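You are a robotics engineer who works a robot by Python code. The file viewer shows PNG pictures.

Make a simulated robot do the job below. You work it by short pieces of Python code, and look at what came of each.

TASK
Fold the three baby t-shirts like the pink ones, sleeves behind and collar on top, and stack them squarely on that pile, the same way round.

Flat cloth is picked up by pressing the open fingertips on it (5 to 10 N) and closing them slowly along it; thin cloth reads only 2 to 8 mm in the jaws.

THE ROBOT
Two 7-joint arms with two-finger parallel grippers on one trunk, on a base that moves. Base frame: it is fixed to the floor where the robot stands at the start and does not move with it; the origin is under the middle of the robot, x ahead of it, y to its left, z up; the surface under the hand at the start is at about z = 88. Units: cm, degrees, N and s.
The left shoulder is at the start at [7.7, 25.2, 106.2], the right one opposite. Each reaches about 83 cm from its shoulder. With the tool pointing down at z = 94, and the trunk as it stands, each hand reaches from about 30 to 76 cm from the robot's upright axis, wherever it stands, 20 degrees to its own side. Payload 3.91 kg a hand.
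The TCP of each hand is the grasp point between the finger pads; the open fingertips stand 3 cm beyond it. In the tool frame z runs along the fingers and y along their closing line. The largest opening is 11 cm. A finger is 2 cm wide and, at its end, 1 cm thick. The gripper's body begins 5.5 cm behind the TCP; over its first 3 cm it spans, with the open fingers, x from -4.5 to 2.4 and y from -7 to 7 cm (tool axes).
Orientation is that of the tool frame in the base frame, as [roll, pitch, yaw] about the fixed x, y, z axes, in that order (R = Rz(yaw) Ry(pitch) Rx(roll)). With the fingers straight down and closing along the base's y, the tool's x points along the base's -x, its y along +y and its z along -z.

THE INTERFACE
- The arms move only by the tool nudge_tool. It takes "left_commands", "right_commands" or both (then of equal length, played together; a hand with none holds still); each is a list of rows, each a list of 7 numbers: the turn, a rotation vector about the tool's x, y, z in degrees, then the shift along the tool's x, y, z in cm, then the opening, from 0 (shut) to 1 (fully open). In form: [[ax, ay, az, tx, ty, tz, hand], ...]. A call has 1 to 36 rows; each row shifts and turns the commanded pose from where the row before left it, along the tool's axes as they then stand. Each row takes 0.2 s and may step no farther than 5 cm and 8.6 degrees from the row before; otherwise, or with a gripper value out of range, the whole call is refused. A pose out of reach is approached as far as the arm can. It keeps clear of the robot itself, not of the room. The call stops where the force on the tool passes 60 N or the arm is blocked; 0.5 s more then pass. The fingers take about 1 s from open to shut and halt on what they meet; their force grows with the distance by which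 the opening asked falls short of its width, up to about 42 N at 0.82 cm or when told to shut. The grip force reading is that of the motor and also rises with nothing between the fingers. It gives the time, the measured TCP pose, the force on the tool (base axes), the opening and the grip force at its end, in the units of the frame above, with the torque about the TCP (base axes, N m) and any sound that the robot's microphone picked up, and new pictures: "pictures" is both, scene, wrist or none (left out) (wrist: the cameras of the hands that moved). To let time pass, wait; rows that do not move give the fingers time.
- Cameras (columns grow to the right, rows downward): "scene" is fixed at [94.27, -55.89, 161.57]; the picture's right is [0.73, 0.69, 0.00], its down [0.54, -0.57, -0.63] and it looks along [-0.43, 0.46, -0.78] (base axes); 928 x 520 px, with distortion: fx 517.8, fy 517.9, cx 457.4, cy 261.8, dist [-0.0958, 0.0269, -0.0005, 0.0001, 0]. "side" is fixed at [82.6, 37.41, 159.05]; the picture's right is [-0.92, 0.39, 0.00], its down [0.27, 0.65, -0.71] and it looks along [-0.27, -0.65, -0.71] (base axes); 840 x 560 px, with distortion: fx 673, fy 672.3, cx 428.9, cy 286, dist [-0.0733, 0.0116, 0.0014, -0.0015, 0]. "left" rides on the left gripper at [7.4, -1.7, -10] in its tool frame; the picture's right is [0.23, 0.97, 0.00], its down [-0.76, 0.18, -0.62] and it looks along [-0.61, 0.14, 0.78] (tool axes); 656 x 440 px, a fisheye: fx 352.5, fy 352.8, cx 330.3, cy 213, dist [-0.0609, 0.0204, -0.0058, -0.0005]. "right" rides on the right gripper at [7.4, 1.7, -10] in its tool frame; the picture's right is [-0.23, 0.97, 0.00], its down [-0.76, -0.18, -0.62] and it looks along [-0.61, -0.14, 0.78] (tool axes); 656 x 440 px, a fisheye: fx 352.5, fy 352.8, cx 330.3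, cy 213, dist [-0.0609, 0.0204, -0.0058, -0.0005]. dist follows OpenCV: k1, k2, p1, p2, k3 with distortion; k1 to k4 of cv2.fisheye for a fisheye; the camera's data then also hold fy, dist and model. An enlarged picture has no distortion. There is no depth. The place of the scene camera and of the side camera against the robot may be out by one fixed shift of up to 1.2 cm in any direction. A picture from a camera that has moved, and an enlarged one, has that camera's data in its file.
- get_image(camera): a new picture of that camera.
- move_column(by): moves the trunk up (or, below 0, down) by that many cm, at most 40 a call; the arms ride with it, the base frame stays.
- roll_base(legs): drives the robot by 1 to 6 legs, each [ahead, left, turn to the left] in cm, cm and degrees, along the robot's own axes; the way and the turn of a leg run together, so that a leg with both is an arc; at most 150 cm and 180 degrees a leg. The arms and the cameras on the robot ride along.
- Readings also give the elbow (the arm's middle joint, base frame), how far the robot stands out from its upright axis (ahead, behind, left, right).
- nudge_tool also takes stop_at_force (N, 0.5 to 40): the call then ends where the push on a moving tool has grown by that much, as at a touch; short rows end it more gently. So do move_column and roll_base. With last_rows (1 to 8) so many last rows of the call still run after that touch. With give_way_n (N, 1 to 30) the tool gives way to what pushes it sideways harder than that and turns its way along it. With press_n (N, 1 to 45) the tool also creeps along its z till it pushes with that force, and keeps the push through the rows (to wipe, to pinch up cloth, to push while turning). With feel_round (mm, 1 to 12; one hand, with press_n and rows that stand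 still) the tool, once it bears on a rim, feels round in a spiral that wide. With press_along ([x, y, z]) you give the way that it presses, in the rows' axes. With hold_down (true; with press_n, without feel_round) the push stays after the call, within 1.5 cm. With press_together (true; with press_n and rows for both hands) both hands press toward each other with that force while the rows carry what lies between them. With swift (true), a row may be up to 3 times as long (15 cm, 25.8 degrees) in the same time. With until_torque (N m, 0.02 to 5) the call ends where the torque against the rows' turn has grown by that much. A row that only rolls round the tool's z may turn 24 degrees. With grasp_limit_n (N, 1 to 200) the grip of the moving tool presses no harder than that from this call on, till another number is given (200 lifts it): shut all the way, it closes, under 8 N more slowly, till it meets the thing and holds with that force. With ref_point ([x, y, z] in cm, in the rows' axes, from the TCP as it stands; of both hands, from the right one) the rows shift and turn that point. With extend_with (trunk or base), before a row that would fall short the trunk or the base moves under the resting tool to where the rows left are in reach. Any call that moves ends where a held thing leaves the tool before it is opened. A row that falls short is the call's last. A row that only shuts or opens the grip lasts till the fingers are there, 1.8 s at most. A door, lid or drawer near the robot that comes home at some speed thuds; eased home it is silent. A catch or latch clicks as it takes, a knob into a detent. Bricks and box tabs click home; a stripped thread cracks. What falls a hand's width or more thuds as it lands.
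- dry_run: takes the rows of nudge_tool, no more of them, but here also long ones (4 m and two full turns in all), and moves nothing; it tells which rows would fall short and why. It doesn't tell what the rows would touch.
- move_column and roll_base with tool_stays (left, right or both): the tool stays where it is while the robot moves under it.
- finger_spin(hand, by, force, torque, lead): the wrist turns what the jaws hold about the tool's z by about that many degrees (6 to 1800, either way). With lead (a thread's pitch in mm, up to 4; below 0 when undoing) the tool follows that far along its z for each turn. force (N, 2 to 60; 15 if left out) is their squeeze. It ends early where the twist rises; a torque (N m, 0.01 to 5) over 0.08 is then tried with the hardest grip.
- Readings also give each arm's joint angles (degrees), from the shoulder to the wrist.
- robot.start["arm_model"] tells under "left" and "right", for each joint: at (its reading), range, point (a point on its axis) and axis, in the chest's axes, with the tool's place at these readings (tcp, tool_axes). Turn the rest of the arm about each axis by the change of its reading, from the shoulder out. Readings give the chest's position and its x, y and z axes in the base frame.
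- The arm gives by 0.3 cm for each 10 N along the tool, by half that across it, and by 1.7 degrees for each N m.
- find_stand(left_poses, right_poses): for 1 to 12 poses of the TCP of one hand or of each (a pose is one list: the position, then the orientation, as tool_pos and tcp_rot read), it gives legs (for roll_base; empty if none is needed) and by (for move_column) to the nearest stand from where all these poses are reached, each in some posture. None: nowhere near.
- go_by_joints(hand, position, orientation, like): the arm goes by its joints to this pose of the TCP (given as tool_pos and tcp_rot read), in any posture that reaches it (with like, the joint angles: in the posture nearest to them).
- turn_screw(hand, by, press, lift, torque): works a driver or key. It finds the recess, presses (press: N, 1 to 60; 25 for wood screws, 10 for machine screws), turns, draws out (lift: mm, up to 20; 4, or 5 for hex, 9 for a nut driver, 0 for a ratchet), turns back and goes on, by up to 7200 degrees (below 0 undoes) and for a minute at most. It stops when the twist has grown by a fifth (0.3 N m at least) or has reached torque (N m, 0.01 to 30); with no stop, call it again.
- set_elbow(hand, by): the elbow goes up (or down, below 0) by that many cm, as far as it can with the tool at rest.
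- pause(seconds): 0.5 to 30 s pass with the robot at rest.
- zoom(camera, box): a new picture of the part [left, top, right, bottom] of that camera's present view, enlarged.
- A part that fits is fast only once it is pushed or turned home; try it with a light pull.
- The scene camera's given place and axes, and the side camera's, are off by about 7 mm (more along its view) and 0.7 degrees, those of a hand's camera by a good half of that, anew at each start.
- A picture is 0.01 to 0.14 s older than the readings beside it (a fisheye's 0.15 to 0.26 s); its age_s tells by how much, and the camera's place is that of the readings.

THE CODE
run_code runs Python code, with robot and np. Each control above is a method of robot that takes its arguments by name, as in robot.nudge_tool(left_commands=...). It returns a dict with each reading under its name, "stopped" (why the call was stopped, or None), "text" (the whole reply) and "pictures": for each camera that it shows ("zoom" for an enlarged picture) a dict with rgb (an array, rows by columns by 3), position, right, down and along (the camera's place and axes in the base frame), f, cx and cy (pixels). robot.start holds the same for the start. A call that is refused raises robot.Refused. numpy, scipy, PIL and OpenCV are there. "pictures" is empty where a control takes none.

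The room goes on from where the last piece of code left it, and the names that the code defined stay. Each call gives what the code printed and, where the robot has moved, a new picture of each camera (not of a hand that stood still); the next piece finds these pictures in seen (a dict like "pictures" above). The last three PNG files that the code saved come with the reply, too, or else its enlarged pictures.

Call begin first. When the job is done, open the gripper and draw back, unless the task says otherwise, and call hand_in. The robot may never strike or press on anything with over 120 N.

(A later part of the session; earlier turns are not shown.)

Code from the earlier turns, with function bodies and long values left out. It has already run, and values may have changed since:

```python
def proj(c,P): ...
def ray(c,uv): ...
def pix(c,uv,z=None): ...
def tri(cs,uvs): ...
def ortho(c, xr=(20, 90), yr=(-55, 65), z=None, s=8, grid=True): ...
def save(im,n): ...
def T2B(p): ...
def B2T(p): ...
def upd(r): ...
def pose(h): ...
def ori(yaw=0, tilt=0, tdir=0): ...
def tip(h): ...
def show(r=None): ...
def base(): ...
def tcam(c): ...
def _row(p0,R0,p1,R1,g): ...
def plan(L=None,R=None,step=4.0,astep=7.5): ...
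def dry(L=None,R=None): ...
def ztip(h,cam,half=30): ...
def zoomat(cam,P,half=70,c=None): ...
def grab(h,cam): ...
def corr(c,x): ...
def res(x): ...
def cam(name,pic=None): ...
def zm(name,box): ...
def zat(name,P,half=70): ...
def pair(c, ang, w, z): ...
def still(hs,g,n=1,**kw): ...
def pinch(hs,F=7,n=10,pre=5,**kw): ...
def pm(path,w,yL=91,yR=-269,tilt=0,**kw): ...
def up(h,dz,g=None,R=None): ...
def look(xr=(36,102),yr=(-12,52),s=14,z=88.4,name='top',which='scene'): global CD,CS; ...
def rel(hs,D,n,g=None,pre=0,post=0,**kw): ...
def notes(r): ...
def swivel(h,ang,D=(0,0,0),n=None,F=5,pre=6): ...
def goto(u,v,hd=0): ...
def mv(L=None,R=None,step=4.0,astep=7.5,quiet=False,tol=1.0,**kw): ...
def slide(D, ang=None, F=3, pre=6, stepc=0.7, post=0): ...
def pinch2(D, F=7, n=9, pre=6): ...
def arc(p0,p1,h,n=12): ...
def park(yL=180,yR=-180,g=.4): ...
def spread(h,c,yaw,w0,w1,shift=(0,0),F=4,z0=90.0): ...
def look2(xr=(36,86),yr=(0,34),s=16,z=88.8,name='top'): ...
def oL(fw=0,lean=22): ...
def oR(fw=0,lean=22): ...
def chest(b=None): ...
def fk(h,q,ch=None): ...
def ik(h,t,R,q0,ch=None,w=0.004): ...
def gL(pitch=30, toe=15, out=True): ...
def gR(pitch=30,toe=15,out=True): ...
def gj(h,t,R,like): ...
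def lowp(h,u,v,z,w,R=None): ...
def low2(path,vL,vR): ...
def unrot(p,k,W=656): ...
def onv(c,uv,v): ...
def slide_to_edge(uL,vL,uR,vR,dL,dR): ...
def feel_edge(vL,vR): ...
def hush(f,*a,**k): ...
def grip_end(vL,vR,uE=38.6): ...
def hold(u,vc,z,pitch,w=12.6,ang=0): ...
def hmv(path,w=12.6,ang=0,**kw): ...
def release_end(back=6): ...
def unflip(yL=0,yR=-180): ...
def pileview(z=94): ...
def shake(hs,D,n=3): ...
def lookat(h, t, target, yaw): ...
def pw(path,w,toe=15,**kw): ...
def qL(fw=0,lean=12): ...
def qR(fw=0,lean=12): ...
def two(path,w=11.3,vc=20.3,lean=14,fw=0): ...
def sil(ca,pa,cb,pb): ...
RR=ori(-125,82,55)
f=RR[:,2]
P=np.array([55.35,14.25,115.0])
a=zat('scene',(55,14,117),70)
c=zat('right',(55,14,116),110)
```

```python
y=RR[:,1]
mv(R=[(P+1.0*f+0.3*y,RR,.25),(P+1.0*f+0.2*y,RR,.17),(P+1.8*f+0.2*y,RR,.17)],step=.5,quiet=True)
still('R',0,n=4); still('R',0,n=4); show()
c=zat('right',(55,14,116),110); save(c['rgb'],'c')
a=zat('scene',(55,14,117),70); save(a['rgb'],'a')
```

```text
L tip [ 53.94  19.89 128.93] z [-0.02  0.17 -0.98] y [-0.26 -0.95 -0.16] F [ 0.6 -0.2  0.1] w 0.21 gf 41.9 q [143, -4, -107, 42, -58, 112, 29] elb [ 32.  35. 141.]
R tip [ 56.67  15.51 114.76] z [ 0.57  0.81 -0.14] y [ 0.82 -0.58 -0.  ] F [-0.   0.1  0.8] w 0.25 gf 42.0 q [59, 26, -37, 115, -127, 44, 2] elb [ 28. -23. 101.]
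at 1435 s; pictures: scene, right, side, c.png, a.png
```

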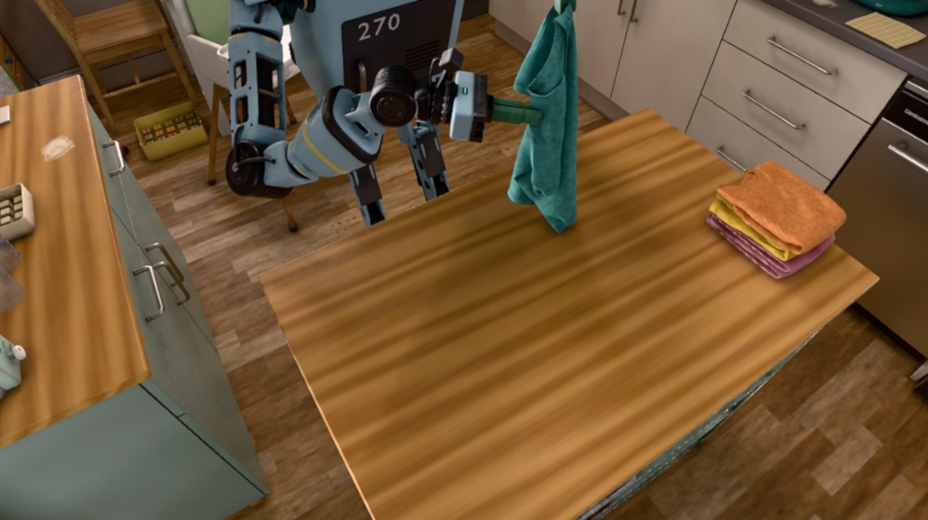

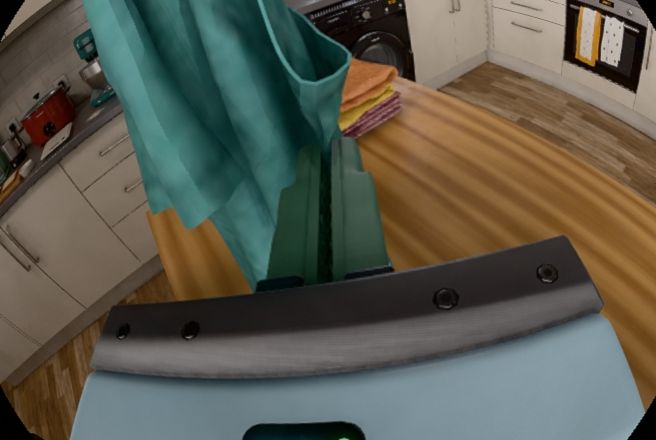

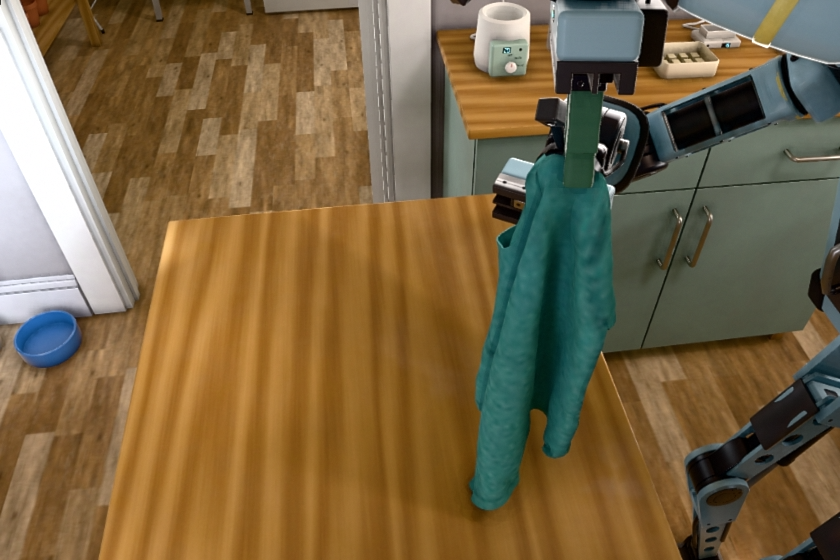

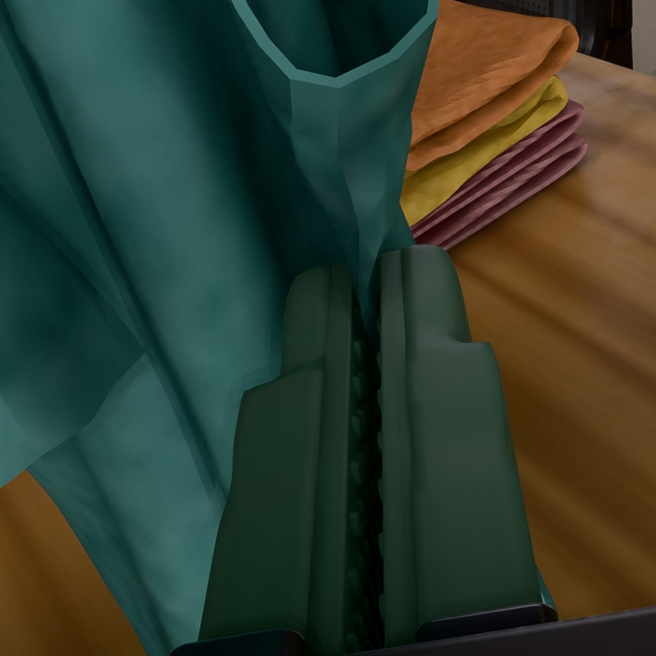

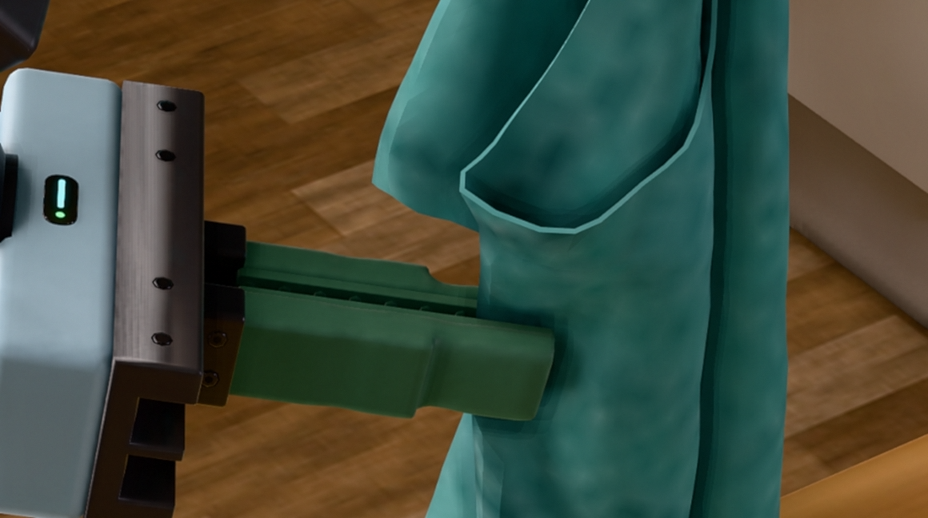

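```python
WL=[((53,23,128),ori(130,10,-20)),((52,24.5,128),ori(100,18,-70)),((52,25,128),ori(90,20,-85))]
WR=[((54,9,119),ori(-105,72,75)),((52,7.5,124),ori(-92,45,86)),((52,6.5,128),ori(-90,20,85))]
dry(WL,WR)
```

```text
every row is in reach
at 1435 s; pictures: scene, side
```

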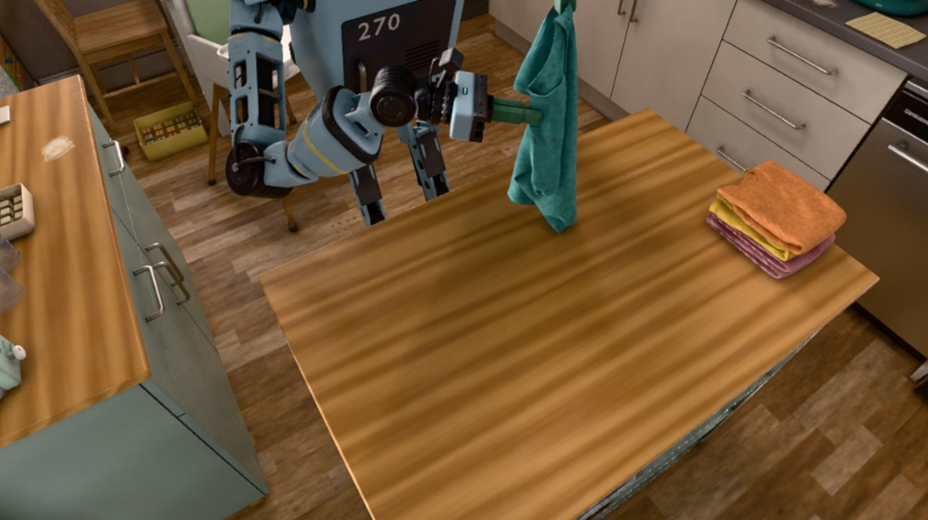

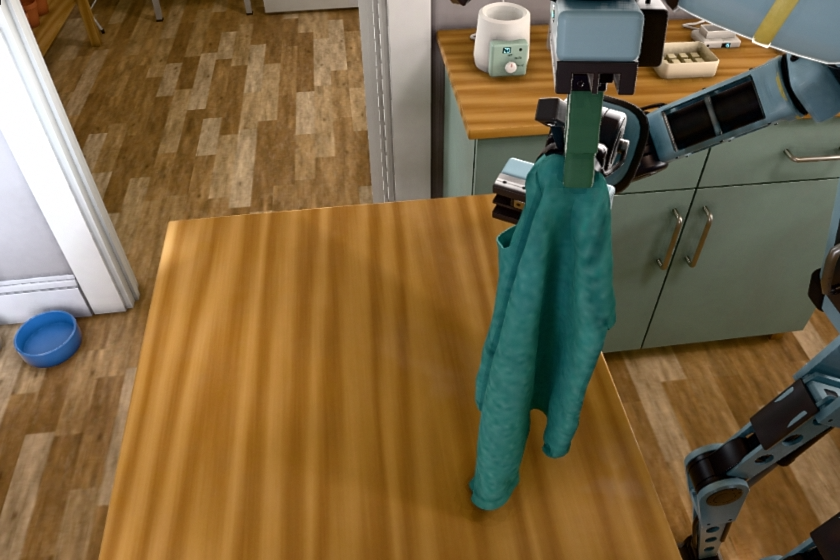

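```python
mv(WL,WR,step=2,astep=5,quiet=True); upd(robot.pause(seconds=1.5)); show()
a=zat('scene',(52,16,112),170); save(a['rgb'],'a')
```

```text
L tip [ 52.03  25.13 128.16] z [ 0.03 -0.34 -0.94] y [-1.   -0.01 -0.03] F [ 0.4 -1.5 -0.8] w 0.21 gf 42.3 q [135, 28, -88, 77, -57, 93, -34] elb [ 32.  54. 137.]
R tip [ 52.     6.61 128.09] z [ 0.03  0.35 -0.94] y [ 1.   -0.01  0.03] F [-0.2  1.8  0. ] w 0.24 gf 41.8 q [122, 25, -66, 77, -72, 104, -28] elb [ 35. -21. 132.]
at 1443 s; pictures: scene, right, left, side, a.png
```

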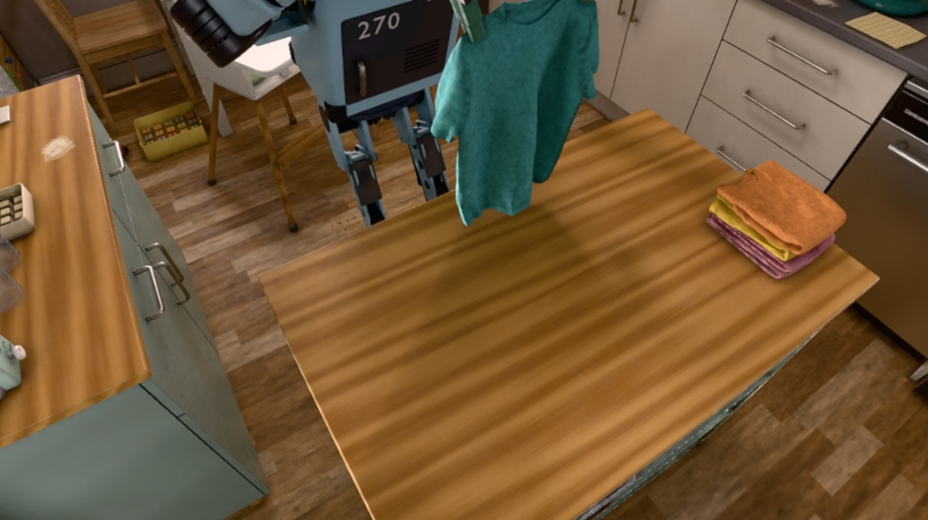

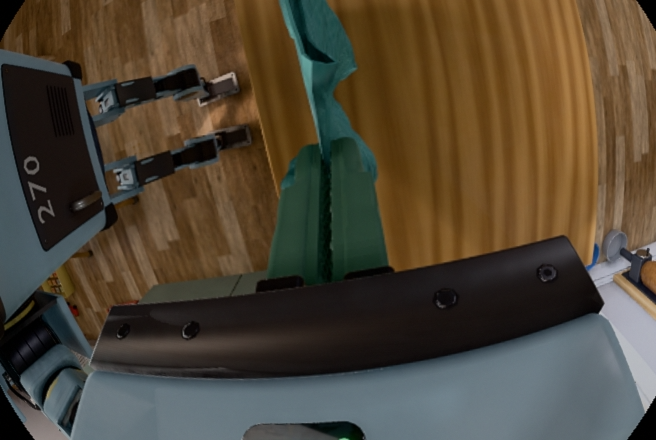

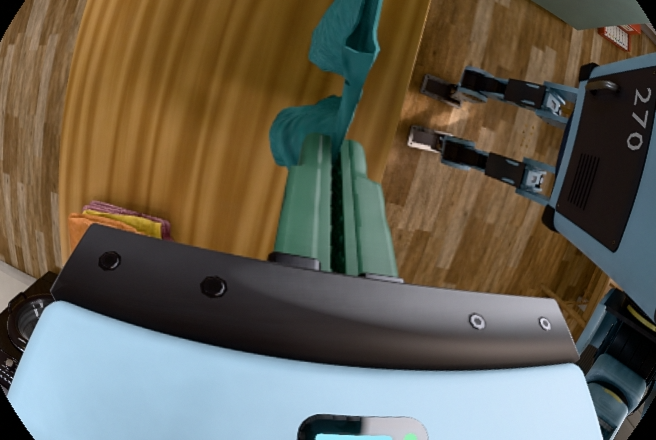

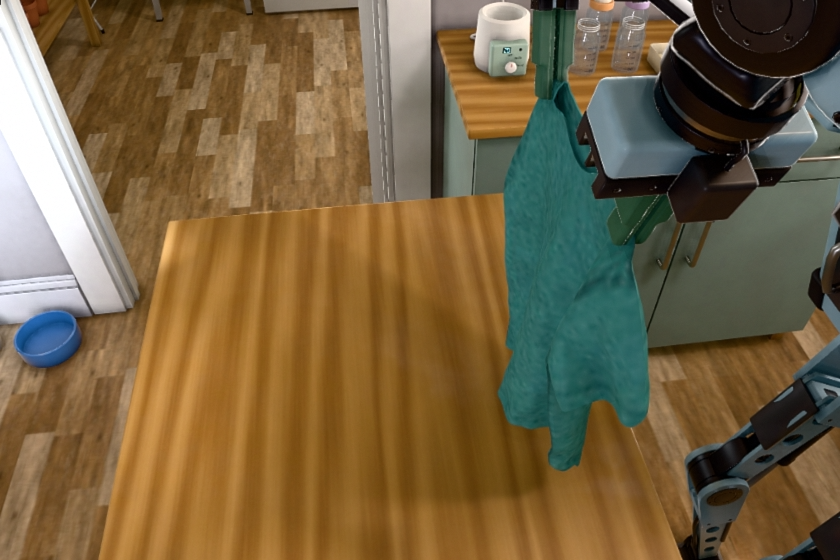

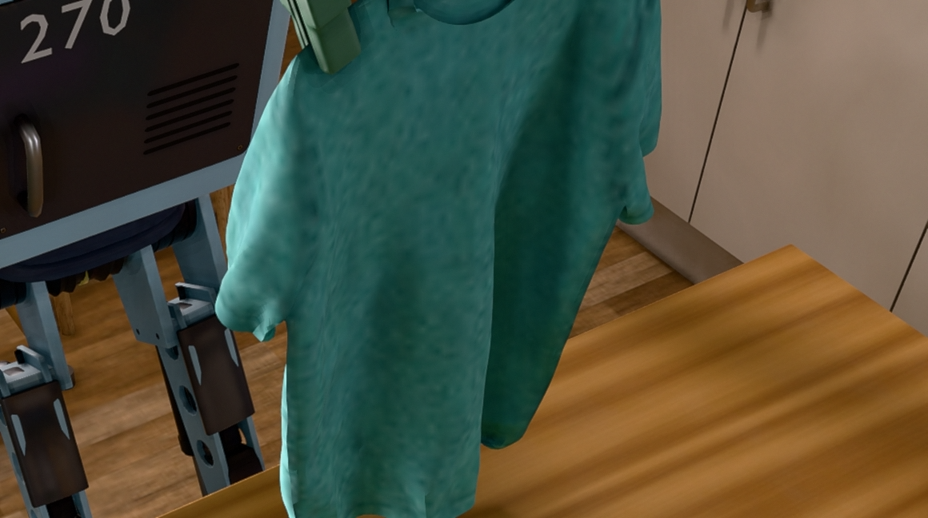

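```python
vc=15.7; W=18.3
pw([(46,vc,128)],W,toe=14,quiet=True)
goto(-4,vc)
pw([(31,vc,125),(31,vc,112)],W,toe=14,step=2,quiet=True); upd(robot.pause(seconds=1)); show()
a=zat('scene',(32,16,98),120); save(a['rgb'],'a')
```

```text
base(T) [-4.3 15.7] head 0.2 chest [ -2.3  16.1 122.4] [0.9268, -0.2402, -0.2887] trunk [-47.2, 4.2] out [49.9, 28.0, 45.8, 45.9]
L tip [ 30.83  25.05 111.93] z [ 0.   -0.24 -0.97] y [-1.  0. -0.] F [ 0.7 -1.3 -0.4] w 0.21 gf 42.2 q [132, 40, -96, 125, -66, 74, -7] elb [ 24.  60. 133.]
R tip [ 31.04   6.49 112.04] z [-0.    0.24 -0.97] y [ 1. -0. -0.] F [-0.   1.3 -0.4] w 0.24 gf 42.0 q [116, 40, -78, 124, -73, 87, -4] elb [ 26. -28. 127.]
at 1451 s; pictures: scene, right, left, side, a.png
```

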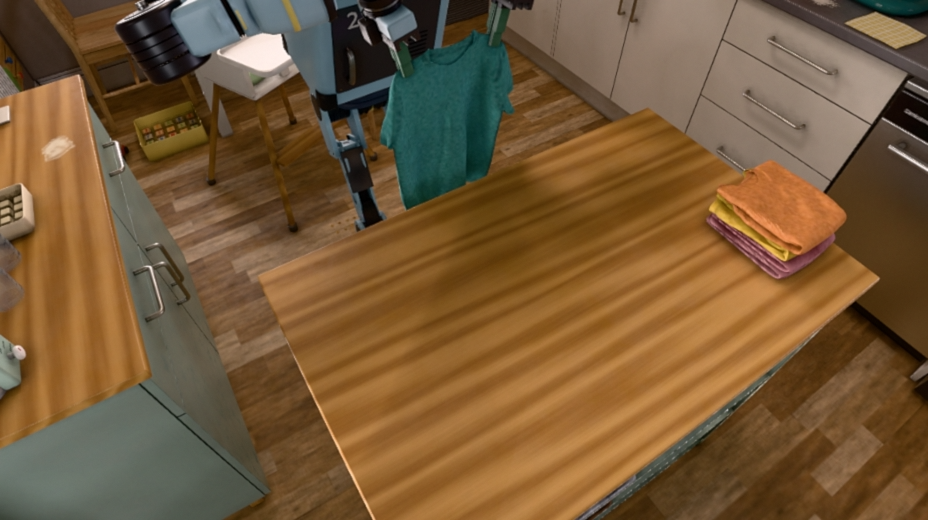

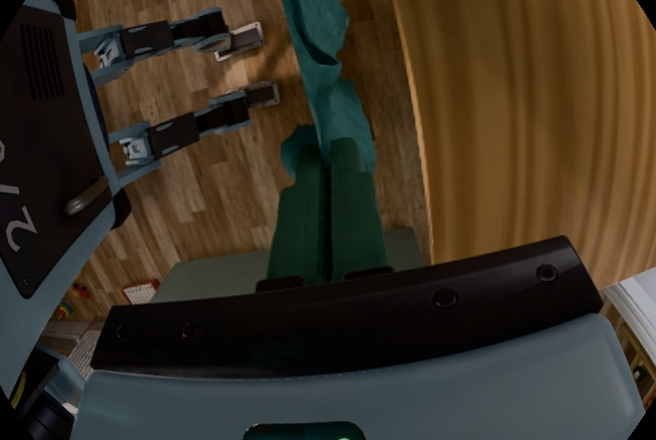

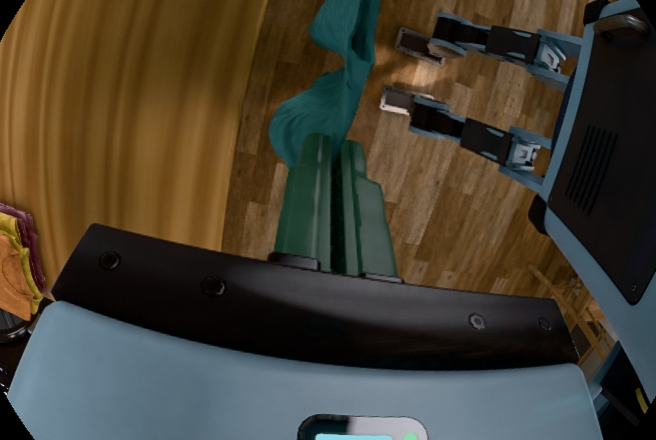

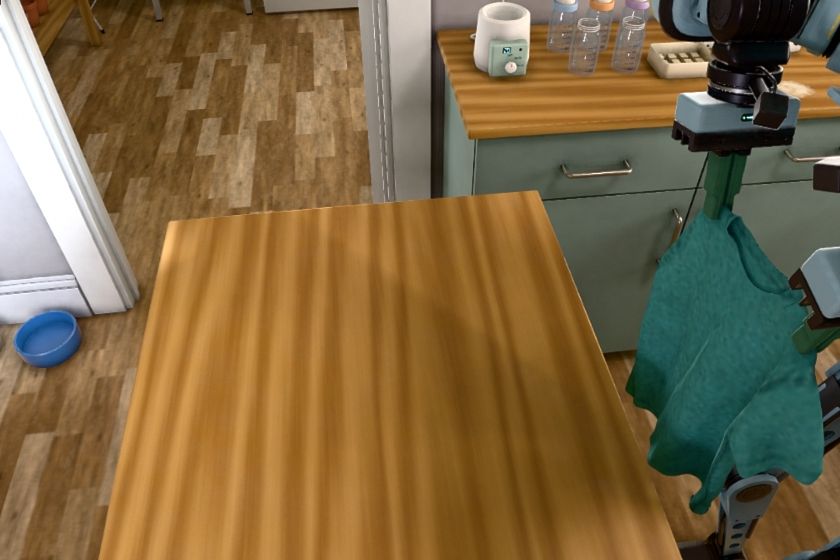

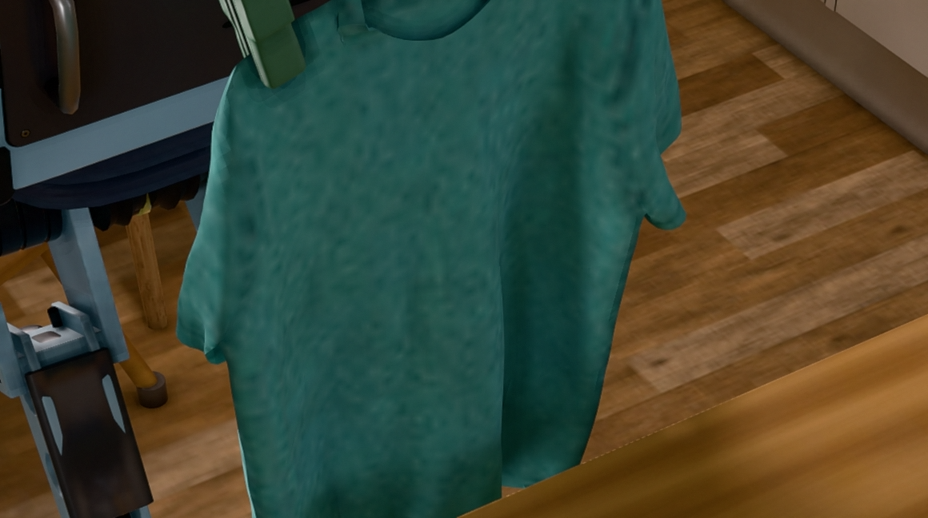

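```python
pw([(34,vc,107),(45,vc,101),(54,vc,96.5)],W,toe=14,step=1.5,quiet=True); show()
a=zat('scene',(46,16,90),120); save(a['rgb'],'a')
```

```text
L tip [54.01 24.76 96.38] z [ 0.   -0.24 -0.97] y [-1. -0. -0.] F [-0.1  0.1 -0.1] w 0.21 gf 42.0 q [109, 21, -101, 70, -75, 70, -44] elb [ 32.  51. 122.]
R tip [54.08  6.74 96.51] z [-0.    0.24 -0.97] y [1.   0.01 0.  ] F [0.4 0.1 0.5] w 0.24 gf 41.9 q [101, 23, -86, 71, -86, 79, -44] elb [ 31. -19. 118.]
at 1456 s; pictures: scene, right, left, side, a.png
```

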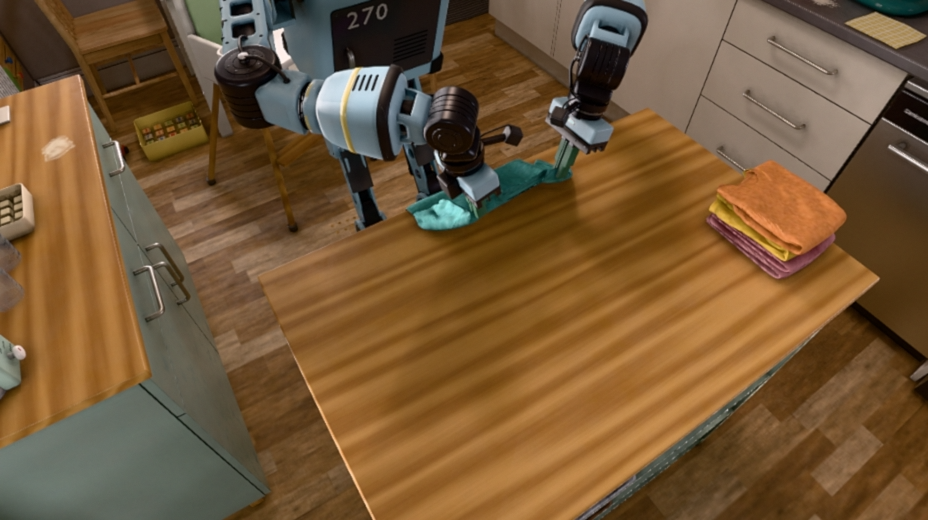

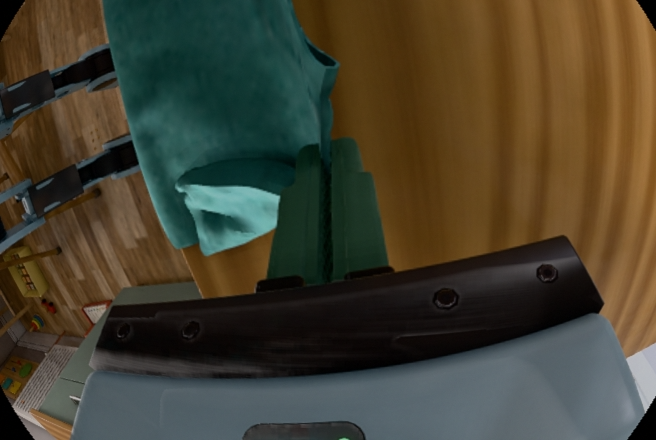

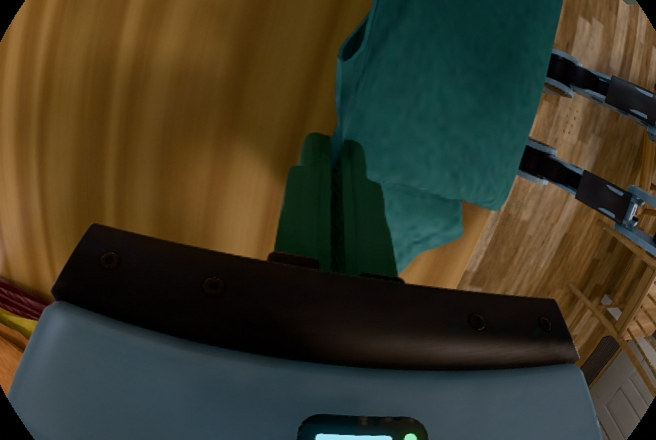

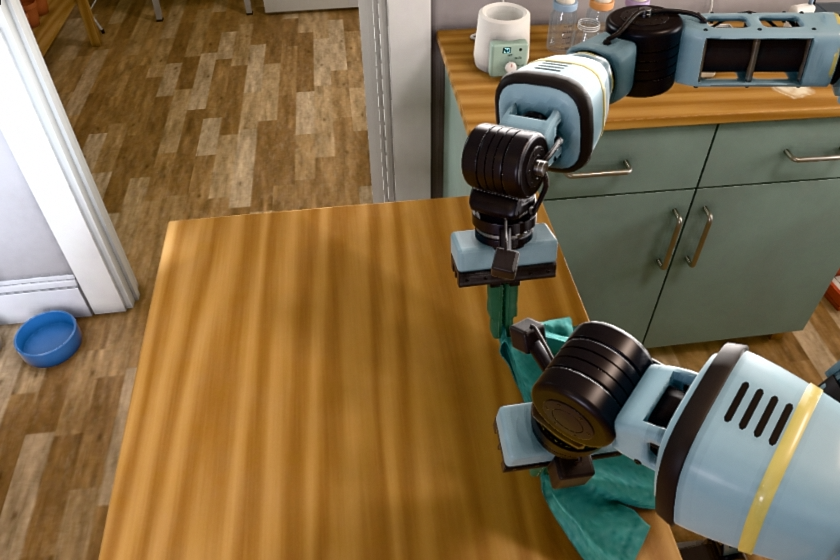

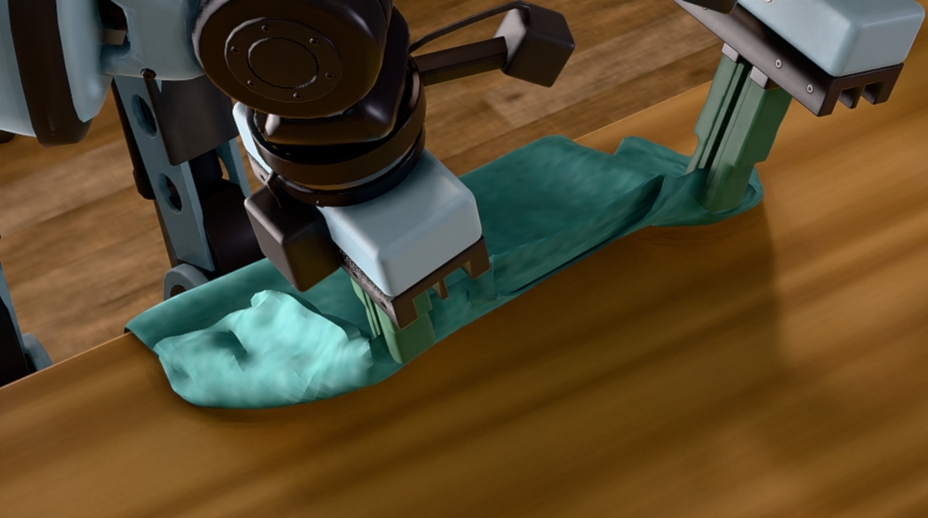

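```python
goto(16,vc)
pw([(75,vc,93.5),(78.3,vc,89.8)],W,toe=14,step=1,quiet=True)
rel('LR',(1,0,0),4,g=.22,post=2)
rel('LR',(2,0,0.3),4)
mv(L=up('L',8),R=up('R',8),step=2,quiet=True)
park(90,-90)
look((36,92),(-14,46),15);
```

```text
base(T) [16.4 15.8] head 0.2 chest [ 17.8  16.  122.3] [0.9277, -0.239, -0.2867] trunk [-47.3, 4.2] out [63.7, 28.0, 42.1, 42.4]
L tip [79.25 24.84 89.77] z [ 0.   -0.24 -0.97] y [-1. -0.  0.] F [-0.3 -0.2 -0.1] w 2.4 gf 0.0 q [100, 11, -100, 45, -74, 70, -59] elb [ 53.  44. 117.]
R tip [79.5   6.61 89.91] z [ 0.    0.25 -0.97] y [ 1. -0. -0.] F [ 0.3 -0.3  0.2] w 2.4 gf 0.1 q [95, 12, -87, 45, -86, 75, -59] elb [ 53. -13. 116.]
L tip [81.31 24.64 90.04] z [-0.01 -0.24 -0.97] y [-1.    0.    0.01] F [-0.2 -0.4 -0.2] w 2.4 gf 0.0 q [99, 4, -99, 30, -72, 73, -67] elb [ 53.  41. 117.]
R tip [81.69  6.65 90.07] z [ 0.    0.25 -0.97] y [ 1. -0.  0.] F [ 0.2 -0.4  0. ] w 2.4 gf 0.1 q [96, 4, -86, 29, -85, 77, -68] elb [ 53.  -9. 116.]
at 1469 s; pictures: scene, right, left, side, top.png
```

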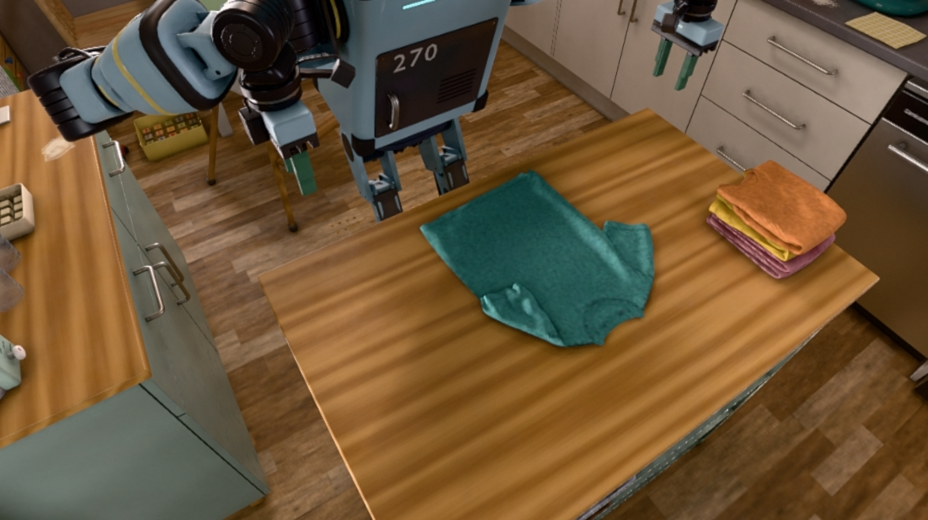

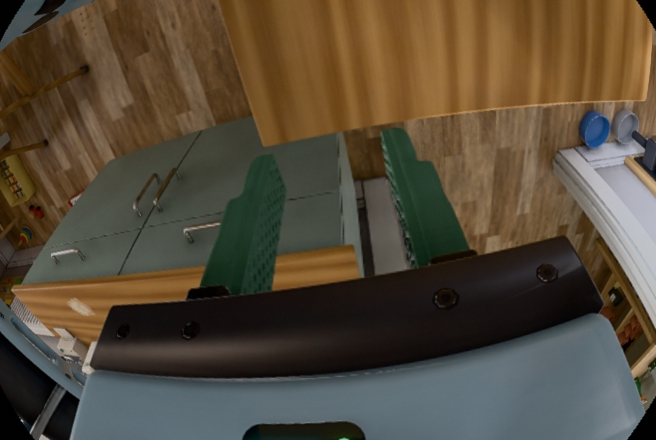

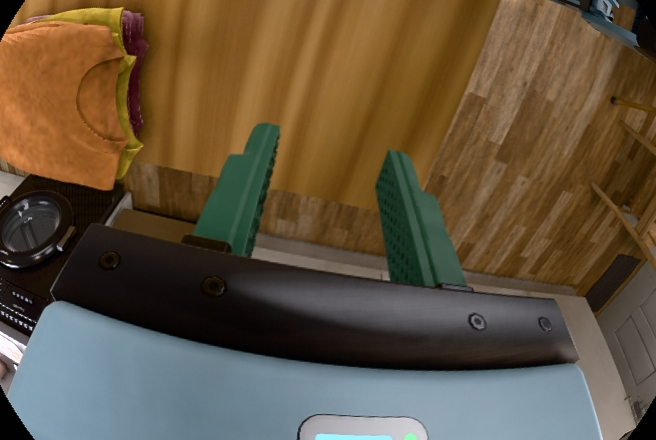

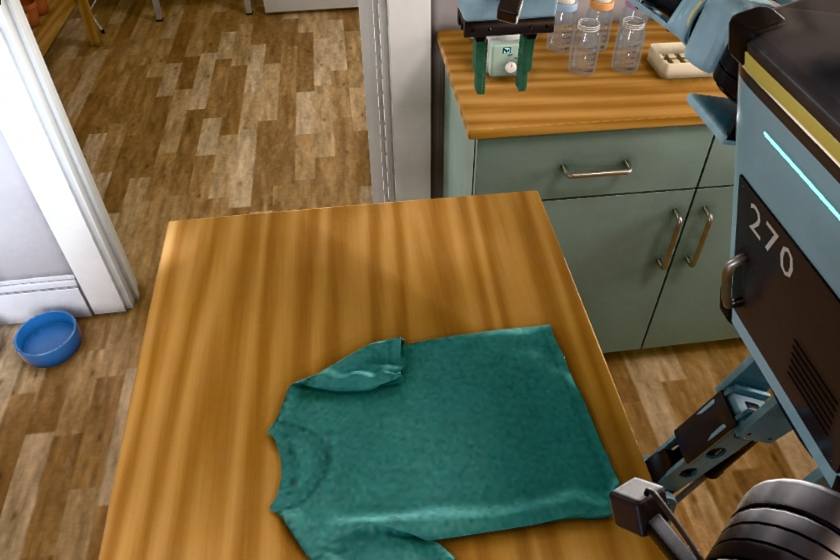

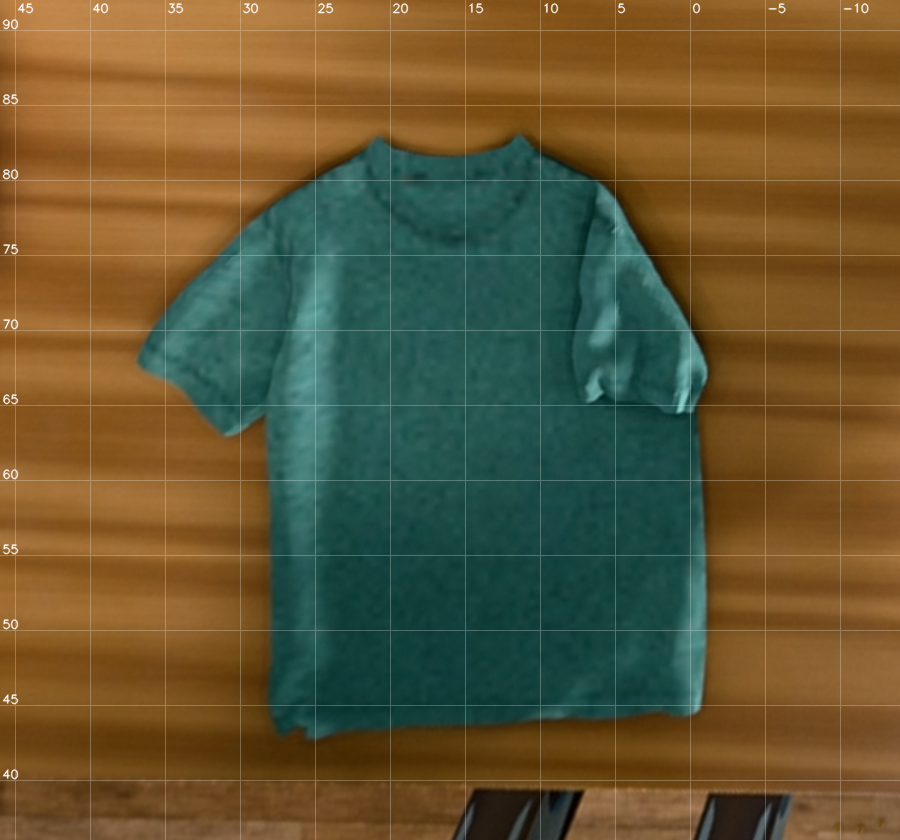

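```python
mv(R=[((58,-5,108),ori(-60),.3),((66,4,101),ori(0),.3)],quiet=True)
c=zat('right',(70,4,89),150); save(c['rgb'],'c')
b=zat('side',(70,4,89),80); save(b['rgb'],'b')
a=zat('scene',(62,28,89),90); save(a['rgb'],'a')
```

```text
at 1472 s; pictures: scene, right, side, c.png, b.png, a.png
```

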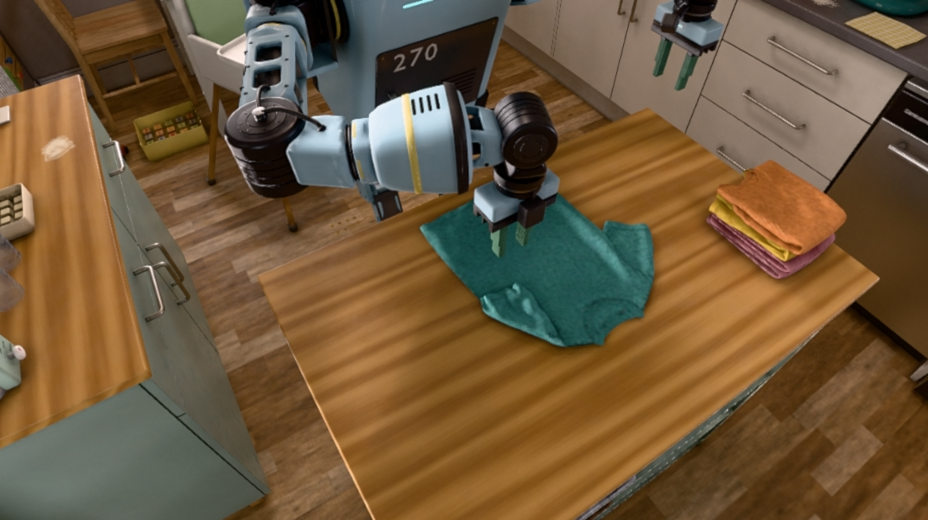

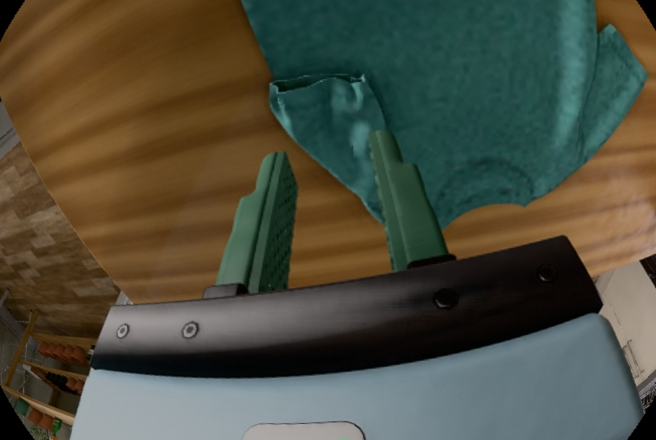

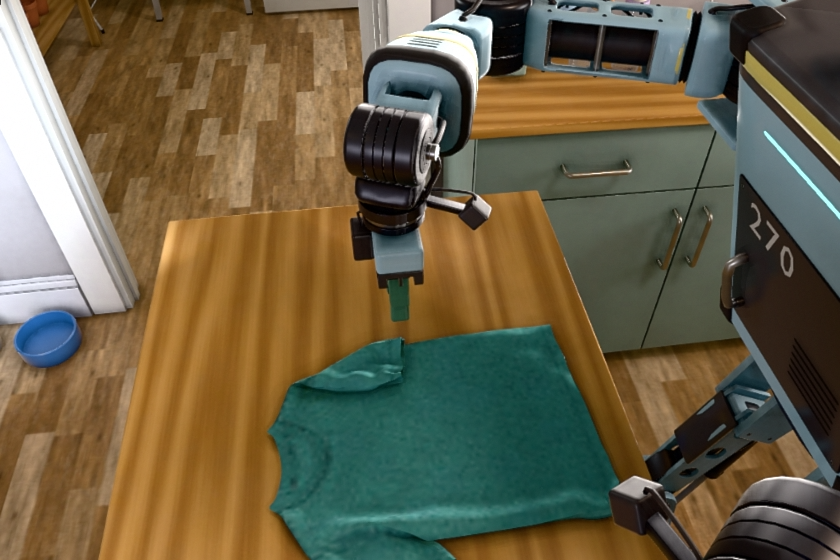

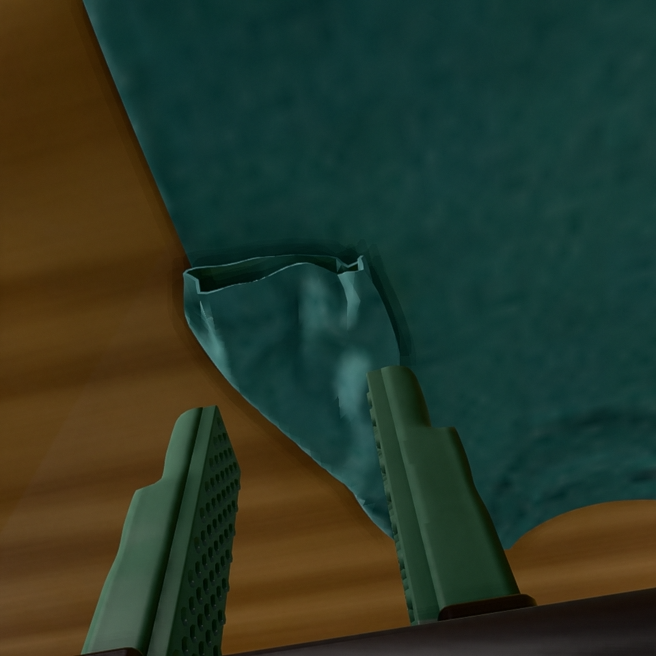

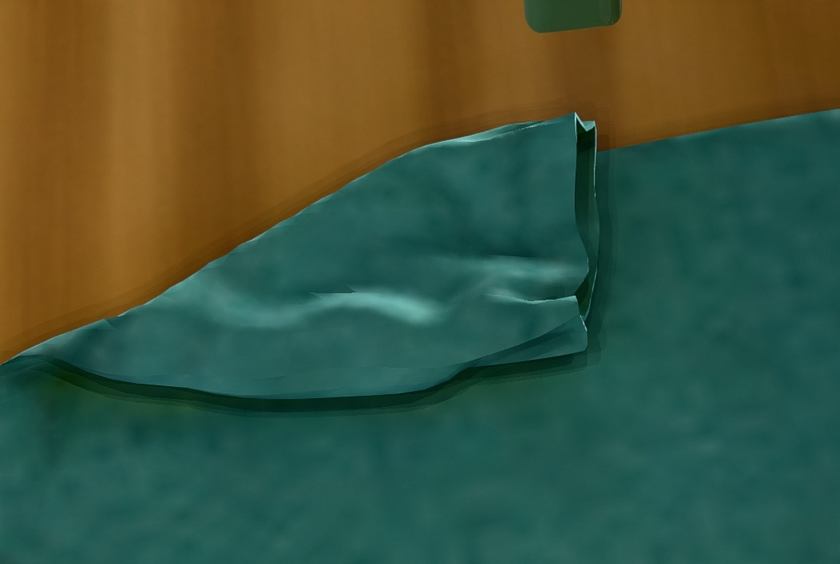

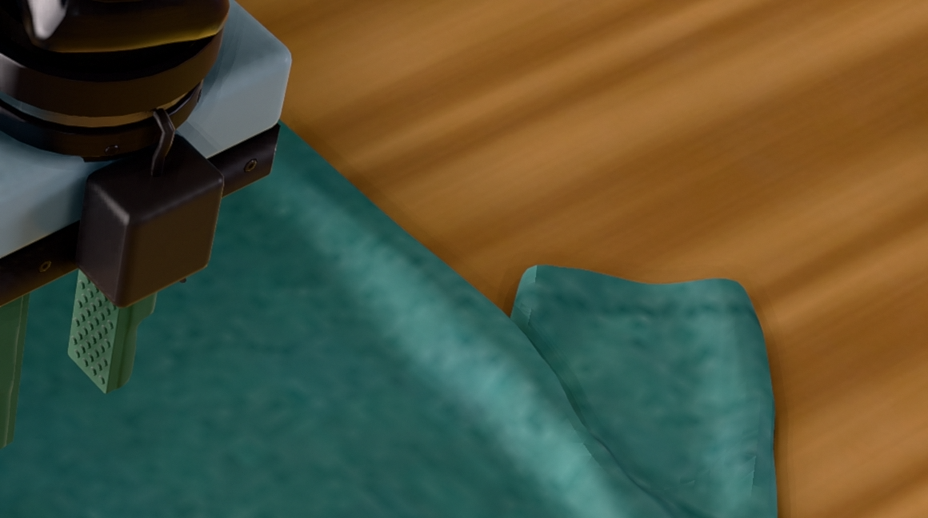

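```python
print(tri([c,b],[(363,257),(586,350)]),tri([c,b],[(340,262),(577,297)]),tri([c,b],[(185,272),(596,122)]))
print(pix(b,[(470,367),(400,392),(270,398)],89.2))
mv(R=[((67.6,7.2,93),ori(0),.3),((67.6,7.2,88.75),)],step=1,quiet=True); show()
rel('R',(0,-1.4,0),8,g=0,post=4)
mv(R=[((67.8,5.5,92),)],step=1); 
b=zat('side',(70,4,89),110); save(b['rgb'],'b')
```

```text
(array([66.1930393 ,  6.50553333, 88.90854484]), [0.0526748838380858, 0.05267488383809934]) (array([66.11623363,  5.55392406, 89.65545625]), [0.2242917679558502, 0.2242917679558556]) (array([65.09796225, -0.20651463, 89.37347165]), [0.09662214854746153, 0.09662214854747182])
[[69.07390887  6.77847773 89.2       ]
 [70.79917093  7.26237467 89.2       ]
 [73.88688557  6.97652236 89.2       ]]
L tip [ 54.12  49.86 108.05] z [-0. -0. -1.] y [-1.   -0.01  0.  ] F [0.4 0.2 0.5] w 4.43 gf 0.1 q [129, 71, -101, 122, -78, 95, -39] elb [ 33.  72. 127.]
R tip [67.73  7.24 88.66] z [ 0.  0. -1.] y [0. 1. 0.] F [-0.4 -0.5 -0.5] w 3.35 gf 0.0 q [95, 21, -92, 83, -100, 82, -117] elb [ 51. -19. 115.]
L tip [ 54.12  49.85 108.06] z [-0. -0. -1.] y [-1.   -0.01  0.  ] F [ 0.  -0.5 -0.2] w 4.43 gf 0.0 q [129, 71, -101, 122, -78, 95, -39] elb [ 33.  72. 127.]
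R tip [67.55  5.69 88.91] z [ 0.01  0.   -1.  ] y [0. 1. 0.] F [-0.2  0.6 -0.2] w 0.29 gf 5.3 q [95, 24, -92, 85, -100, 82, -118] elb [ 51. -20. 116.]
L tip [ 54.12  49.85 108.06] z [-0. -0. -1.] y [-1.   -0.01  0.  ] F [0.5 1.2 1. ] w 4.43 gf 0.0 q [129, 71, -101, 122, -78, 95, -39] elb [ 33.  72. 127.]
R tip [67.96  5.8  91.82] z [ 0.  0. -1.] y [0. 1. 0.] F [-0.7  0.6  0.3] w 0.29 gf 5.5 q [97, 24, -90, 86, -98, 85, -118] elb [ 51. -20. 116.]
at 1480 s; pictures: scene, right, side, b.png
```

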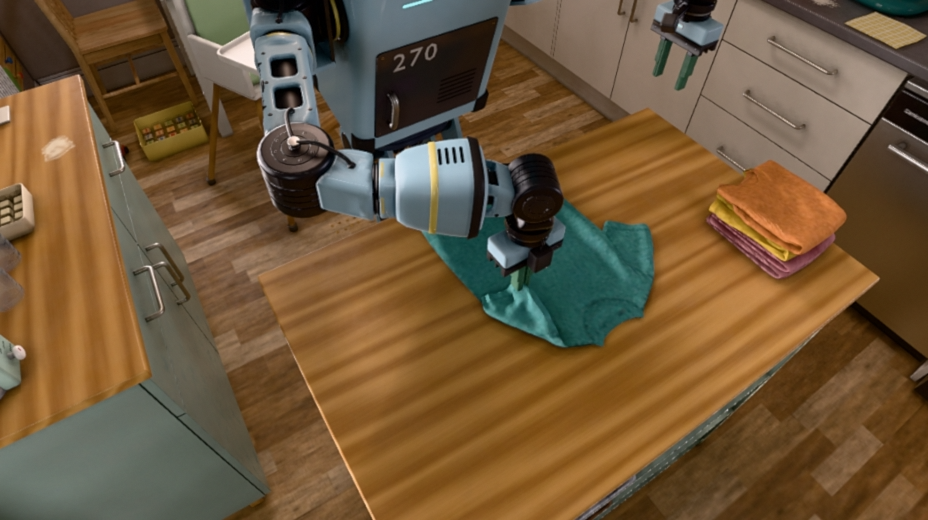

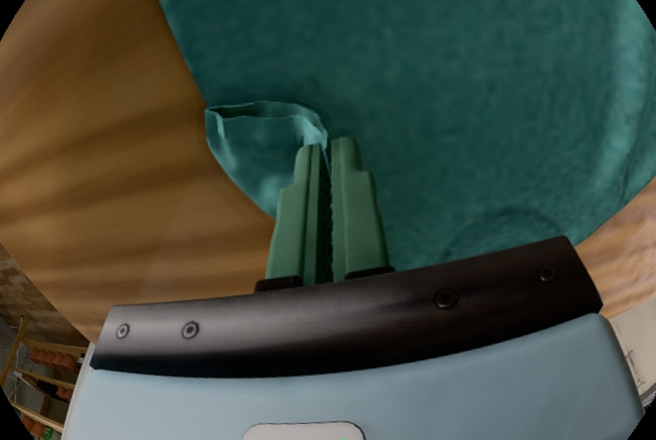

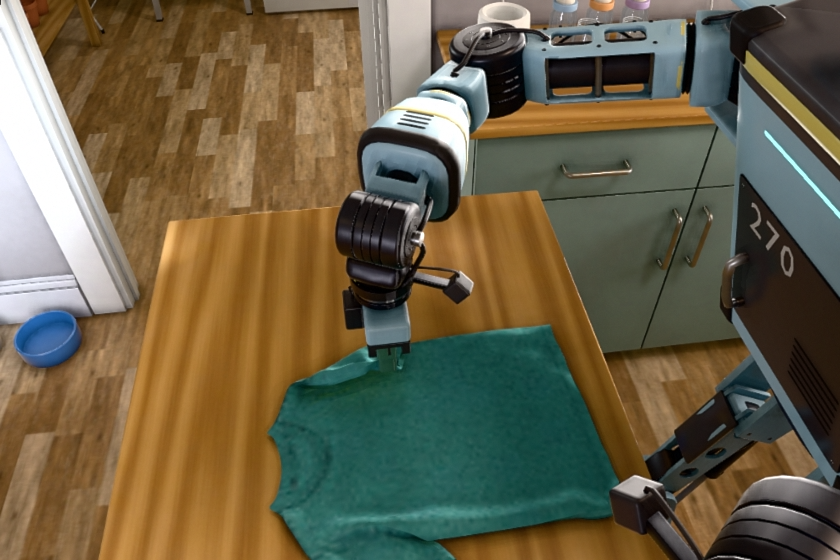

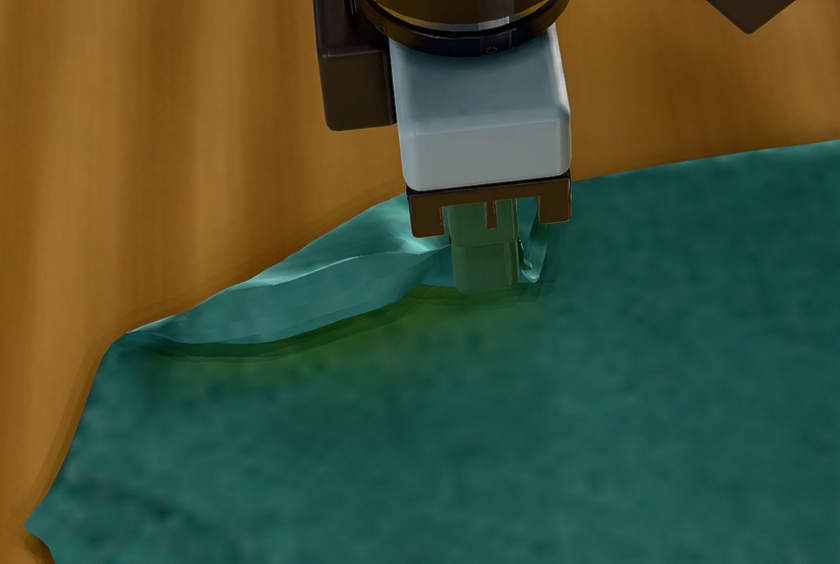

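```python
mv(R=[((69,3.3,93.4),ori(10)),((70.5,0.5,94),ori(22)),((71.8,-2.3,92.6),ori(33)),((72.6,-4.2,89.6),ori(40))],step=1,quiet=True)
rel('R',(0.6,-0.9,0),4,g=.2,post=2)
rel('R',(1.3,-2.0,0.1),4)
mv(R=[up('R',7),((60,-18,108),ori(-90),.3)],quiet=True)
look((36,92),(-14,46),15);
```

```text
>> right hand out of reach, approached as far as the arm can: row 16 (row 16: joint 7 at its end (1 is at the shoulder); short by 0.3 cm and 1.0 degrees)
L tip [ 54.1   49.89 108.01] z [-0. -0. -1.] y [-1.   -0.01  0.  ] F [-0.1 -0.7  0.8] w 4.43 gf 0.0 q [133, 71, -105, 122, -77, 94, -39] elb [ 32.  72. 127.]
R tip [72.83 -4.99 89.91] z [ 0.01 -0.01 -1.  ] y [-0.62  0.79 -0.01] F [0.3 0.4 0.6] w 2.17 gf 0.1 q [103, 31, -101, 77, -91, 77, -172] elb [ 50. -24. 119.]
  >> right hand out of reach, approached as far as the arm can: row 1 (row 1: joint 7 at its end (1 is at the shoulder); short by 0.4 cm and 0.0 degrees)
L tip [ 54.1   49.88 108.03] z [-0. -0. -1.] y [-1.   -0.01  0.  ] F [-0.5  0.3  0.5] w 4.43 gf 0.0 q [133, 71, -105, 122, -77, 94, -39] elb [ 32.  72. 127.]
R tip [72.92 -5.1  89.91] z [ 0.01 -0.01 -1.  ] y [-0.62  0.79 -0.01] F [-0.3 -0.1  0.8] w 2.17 gf 0.1 q [103, 32, -101, 76, -91, 77, -173] elb [ 50. -24. 119.]
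at 1490 s; pictures: scene, right, side, top.png
```

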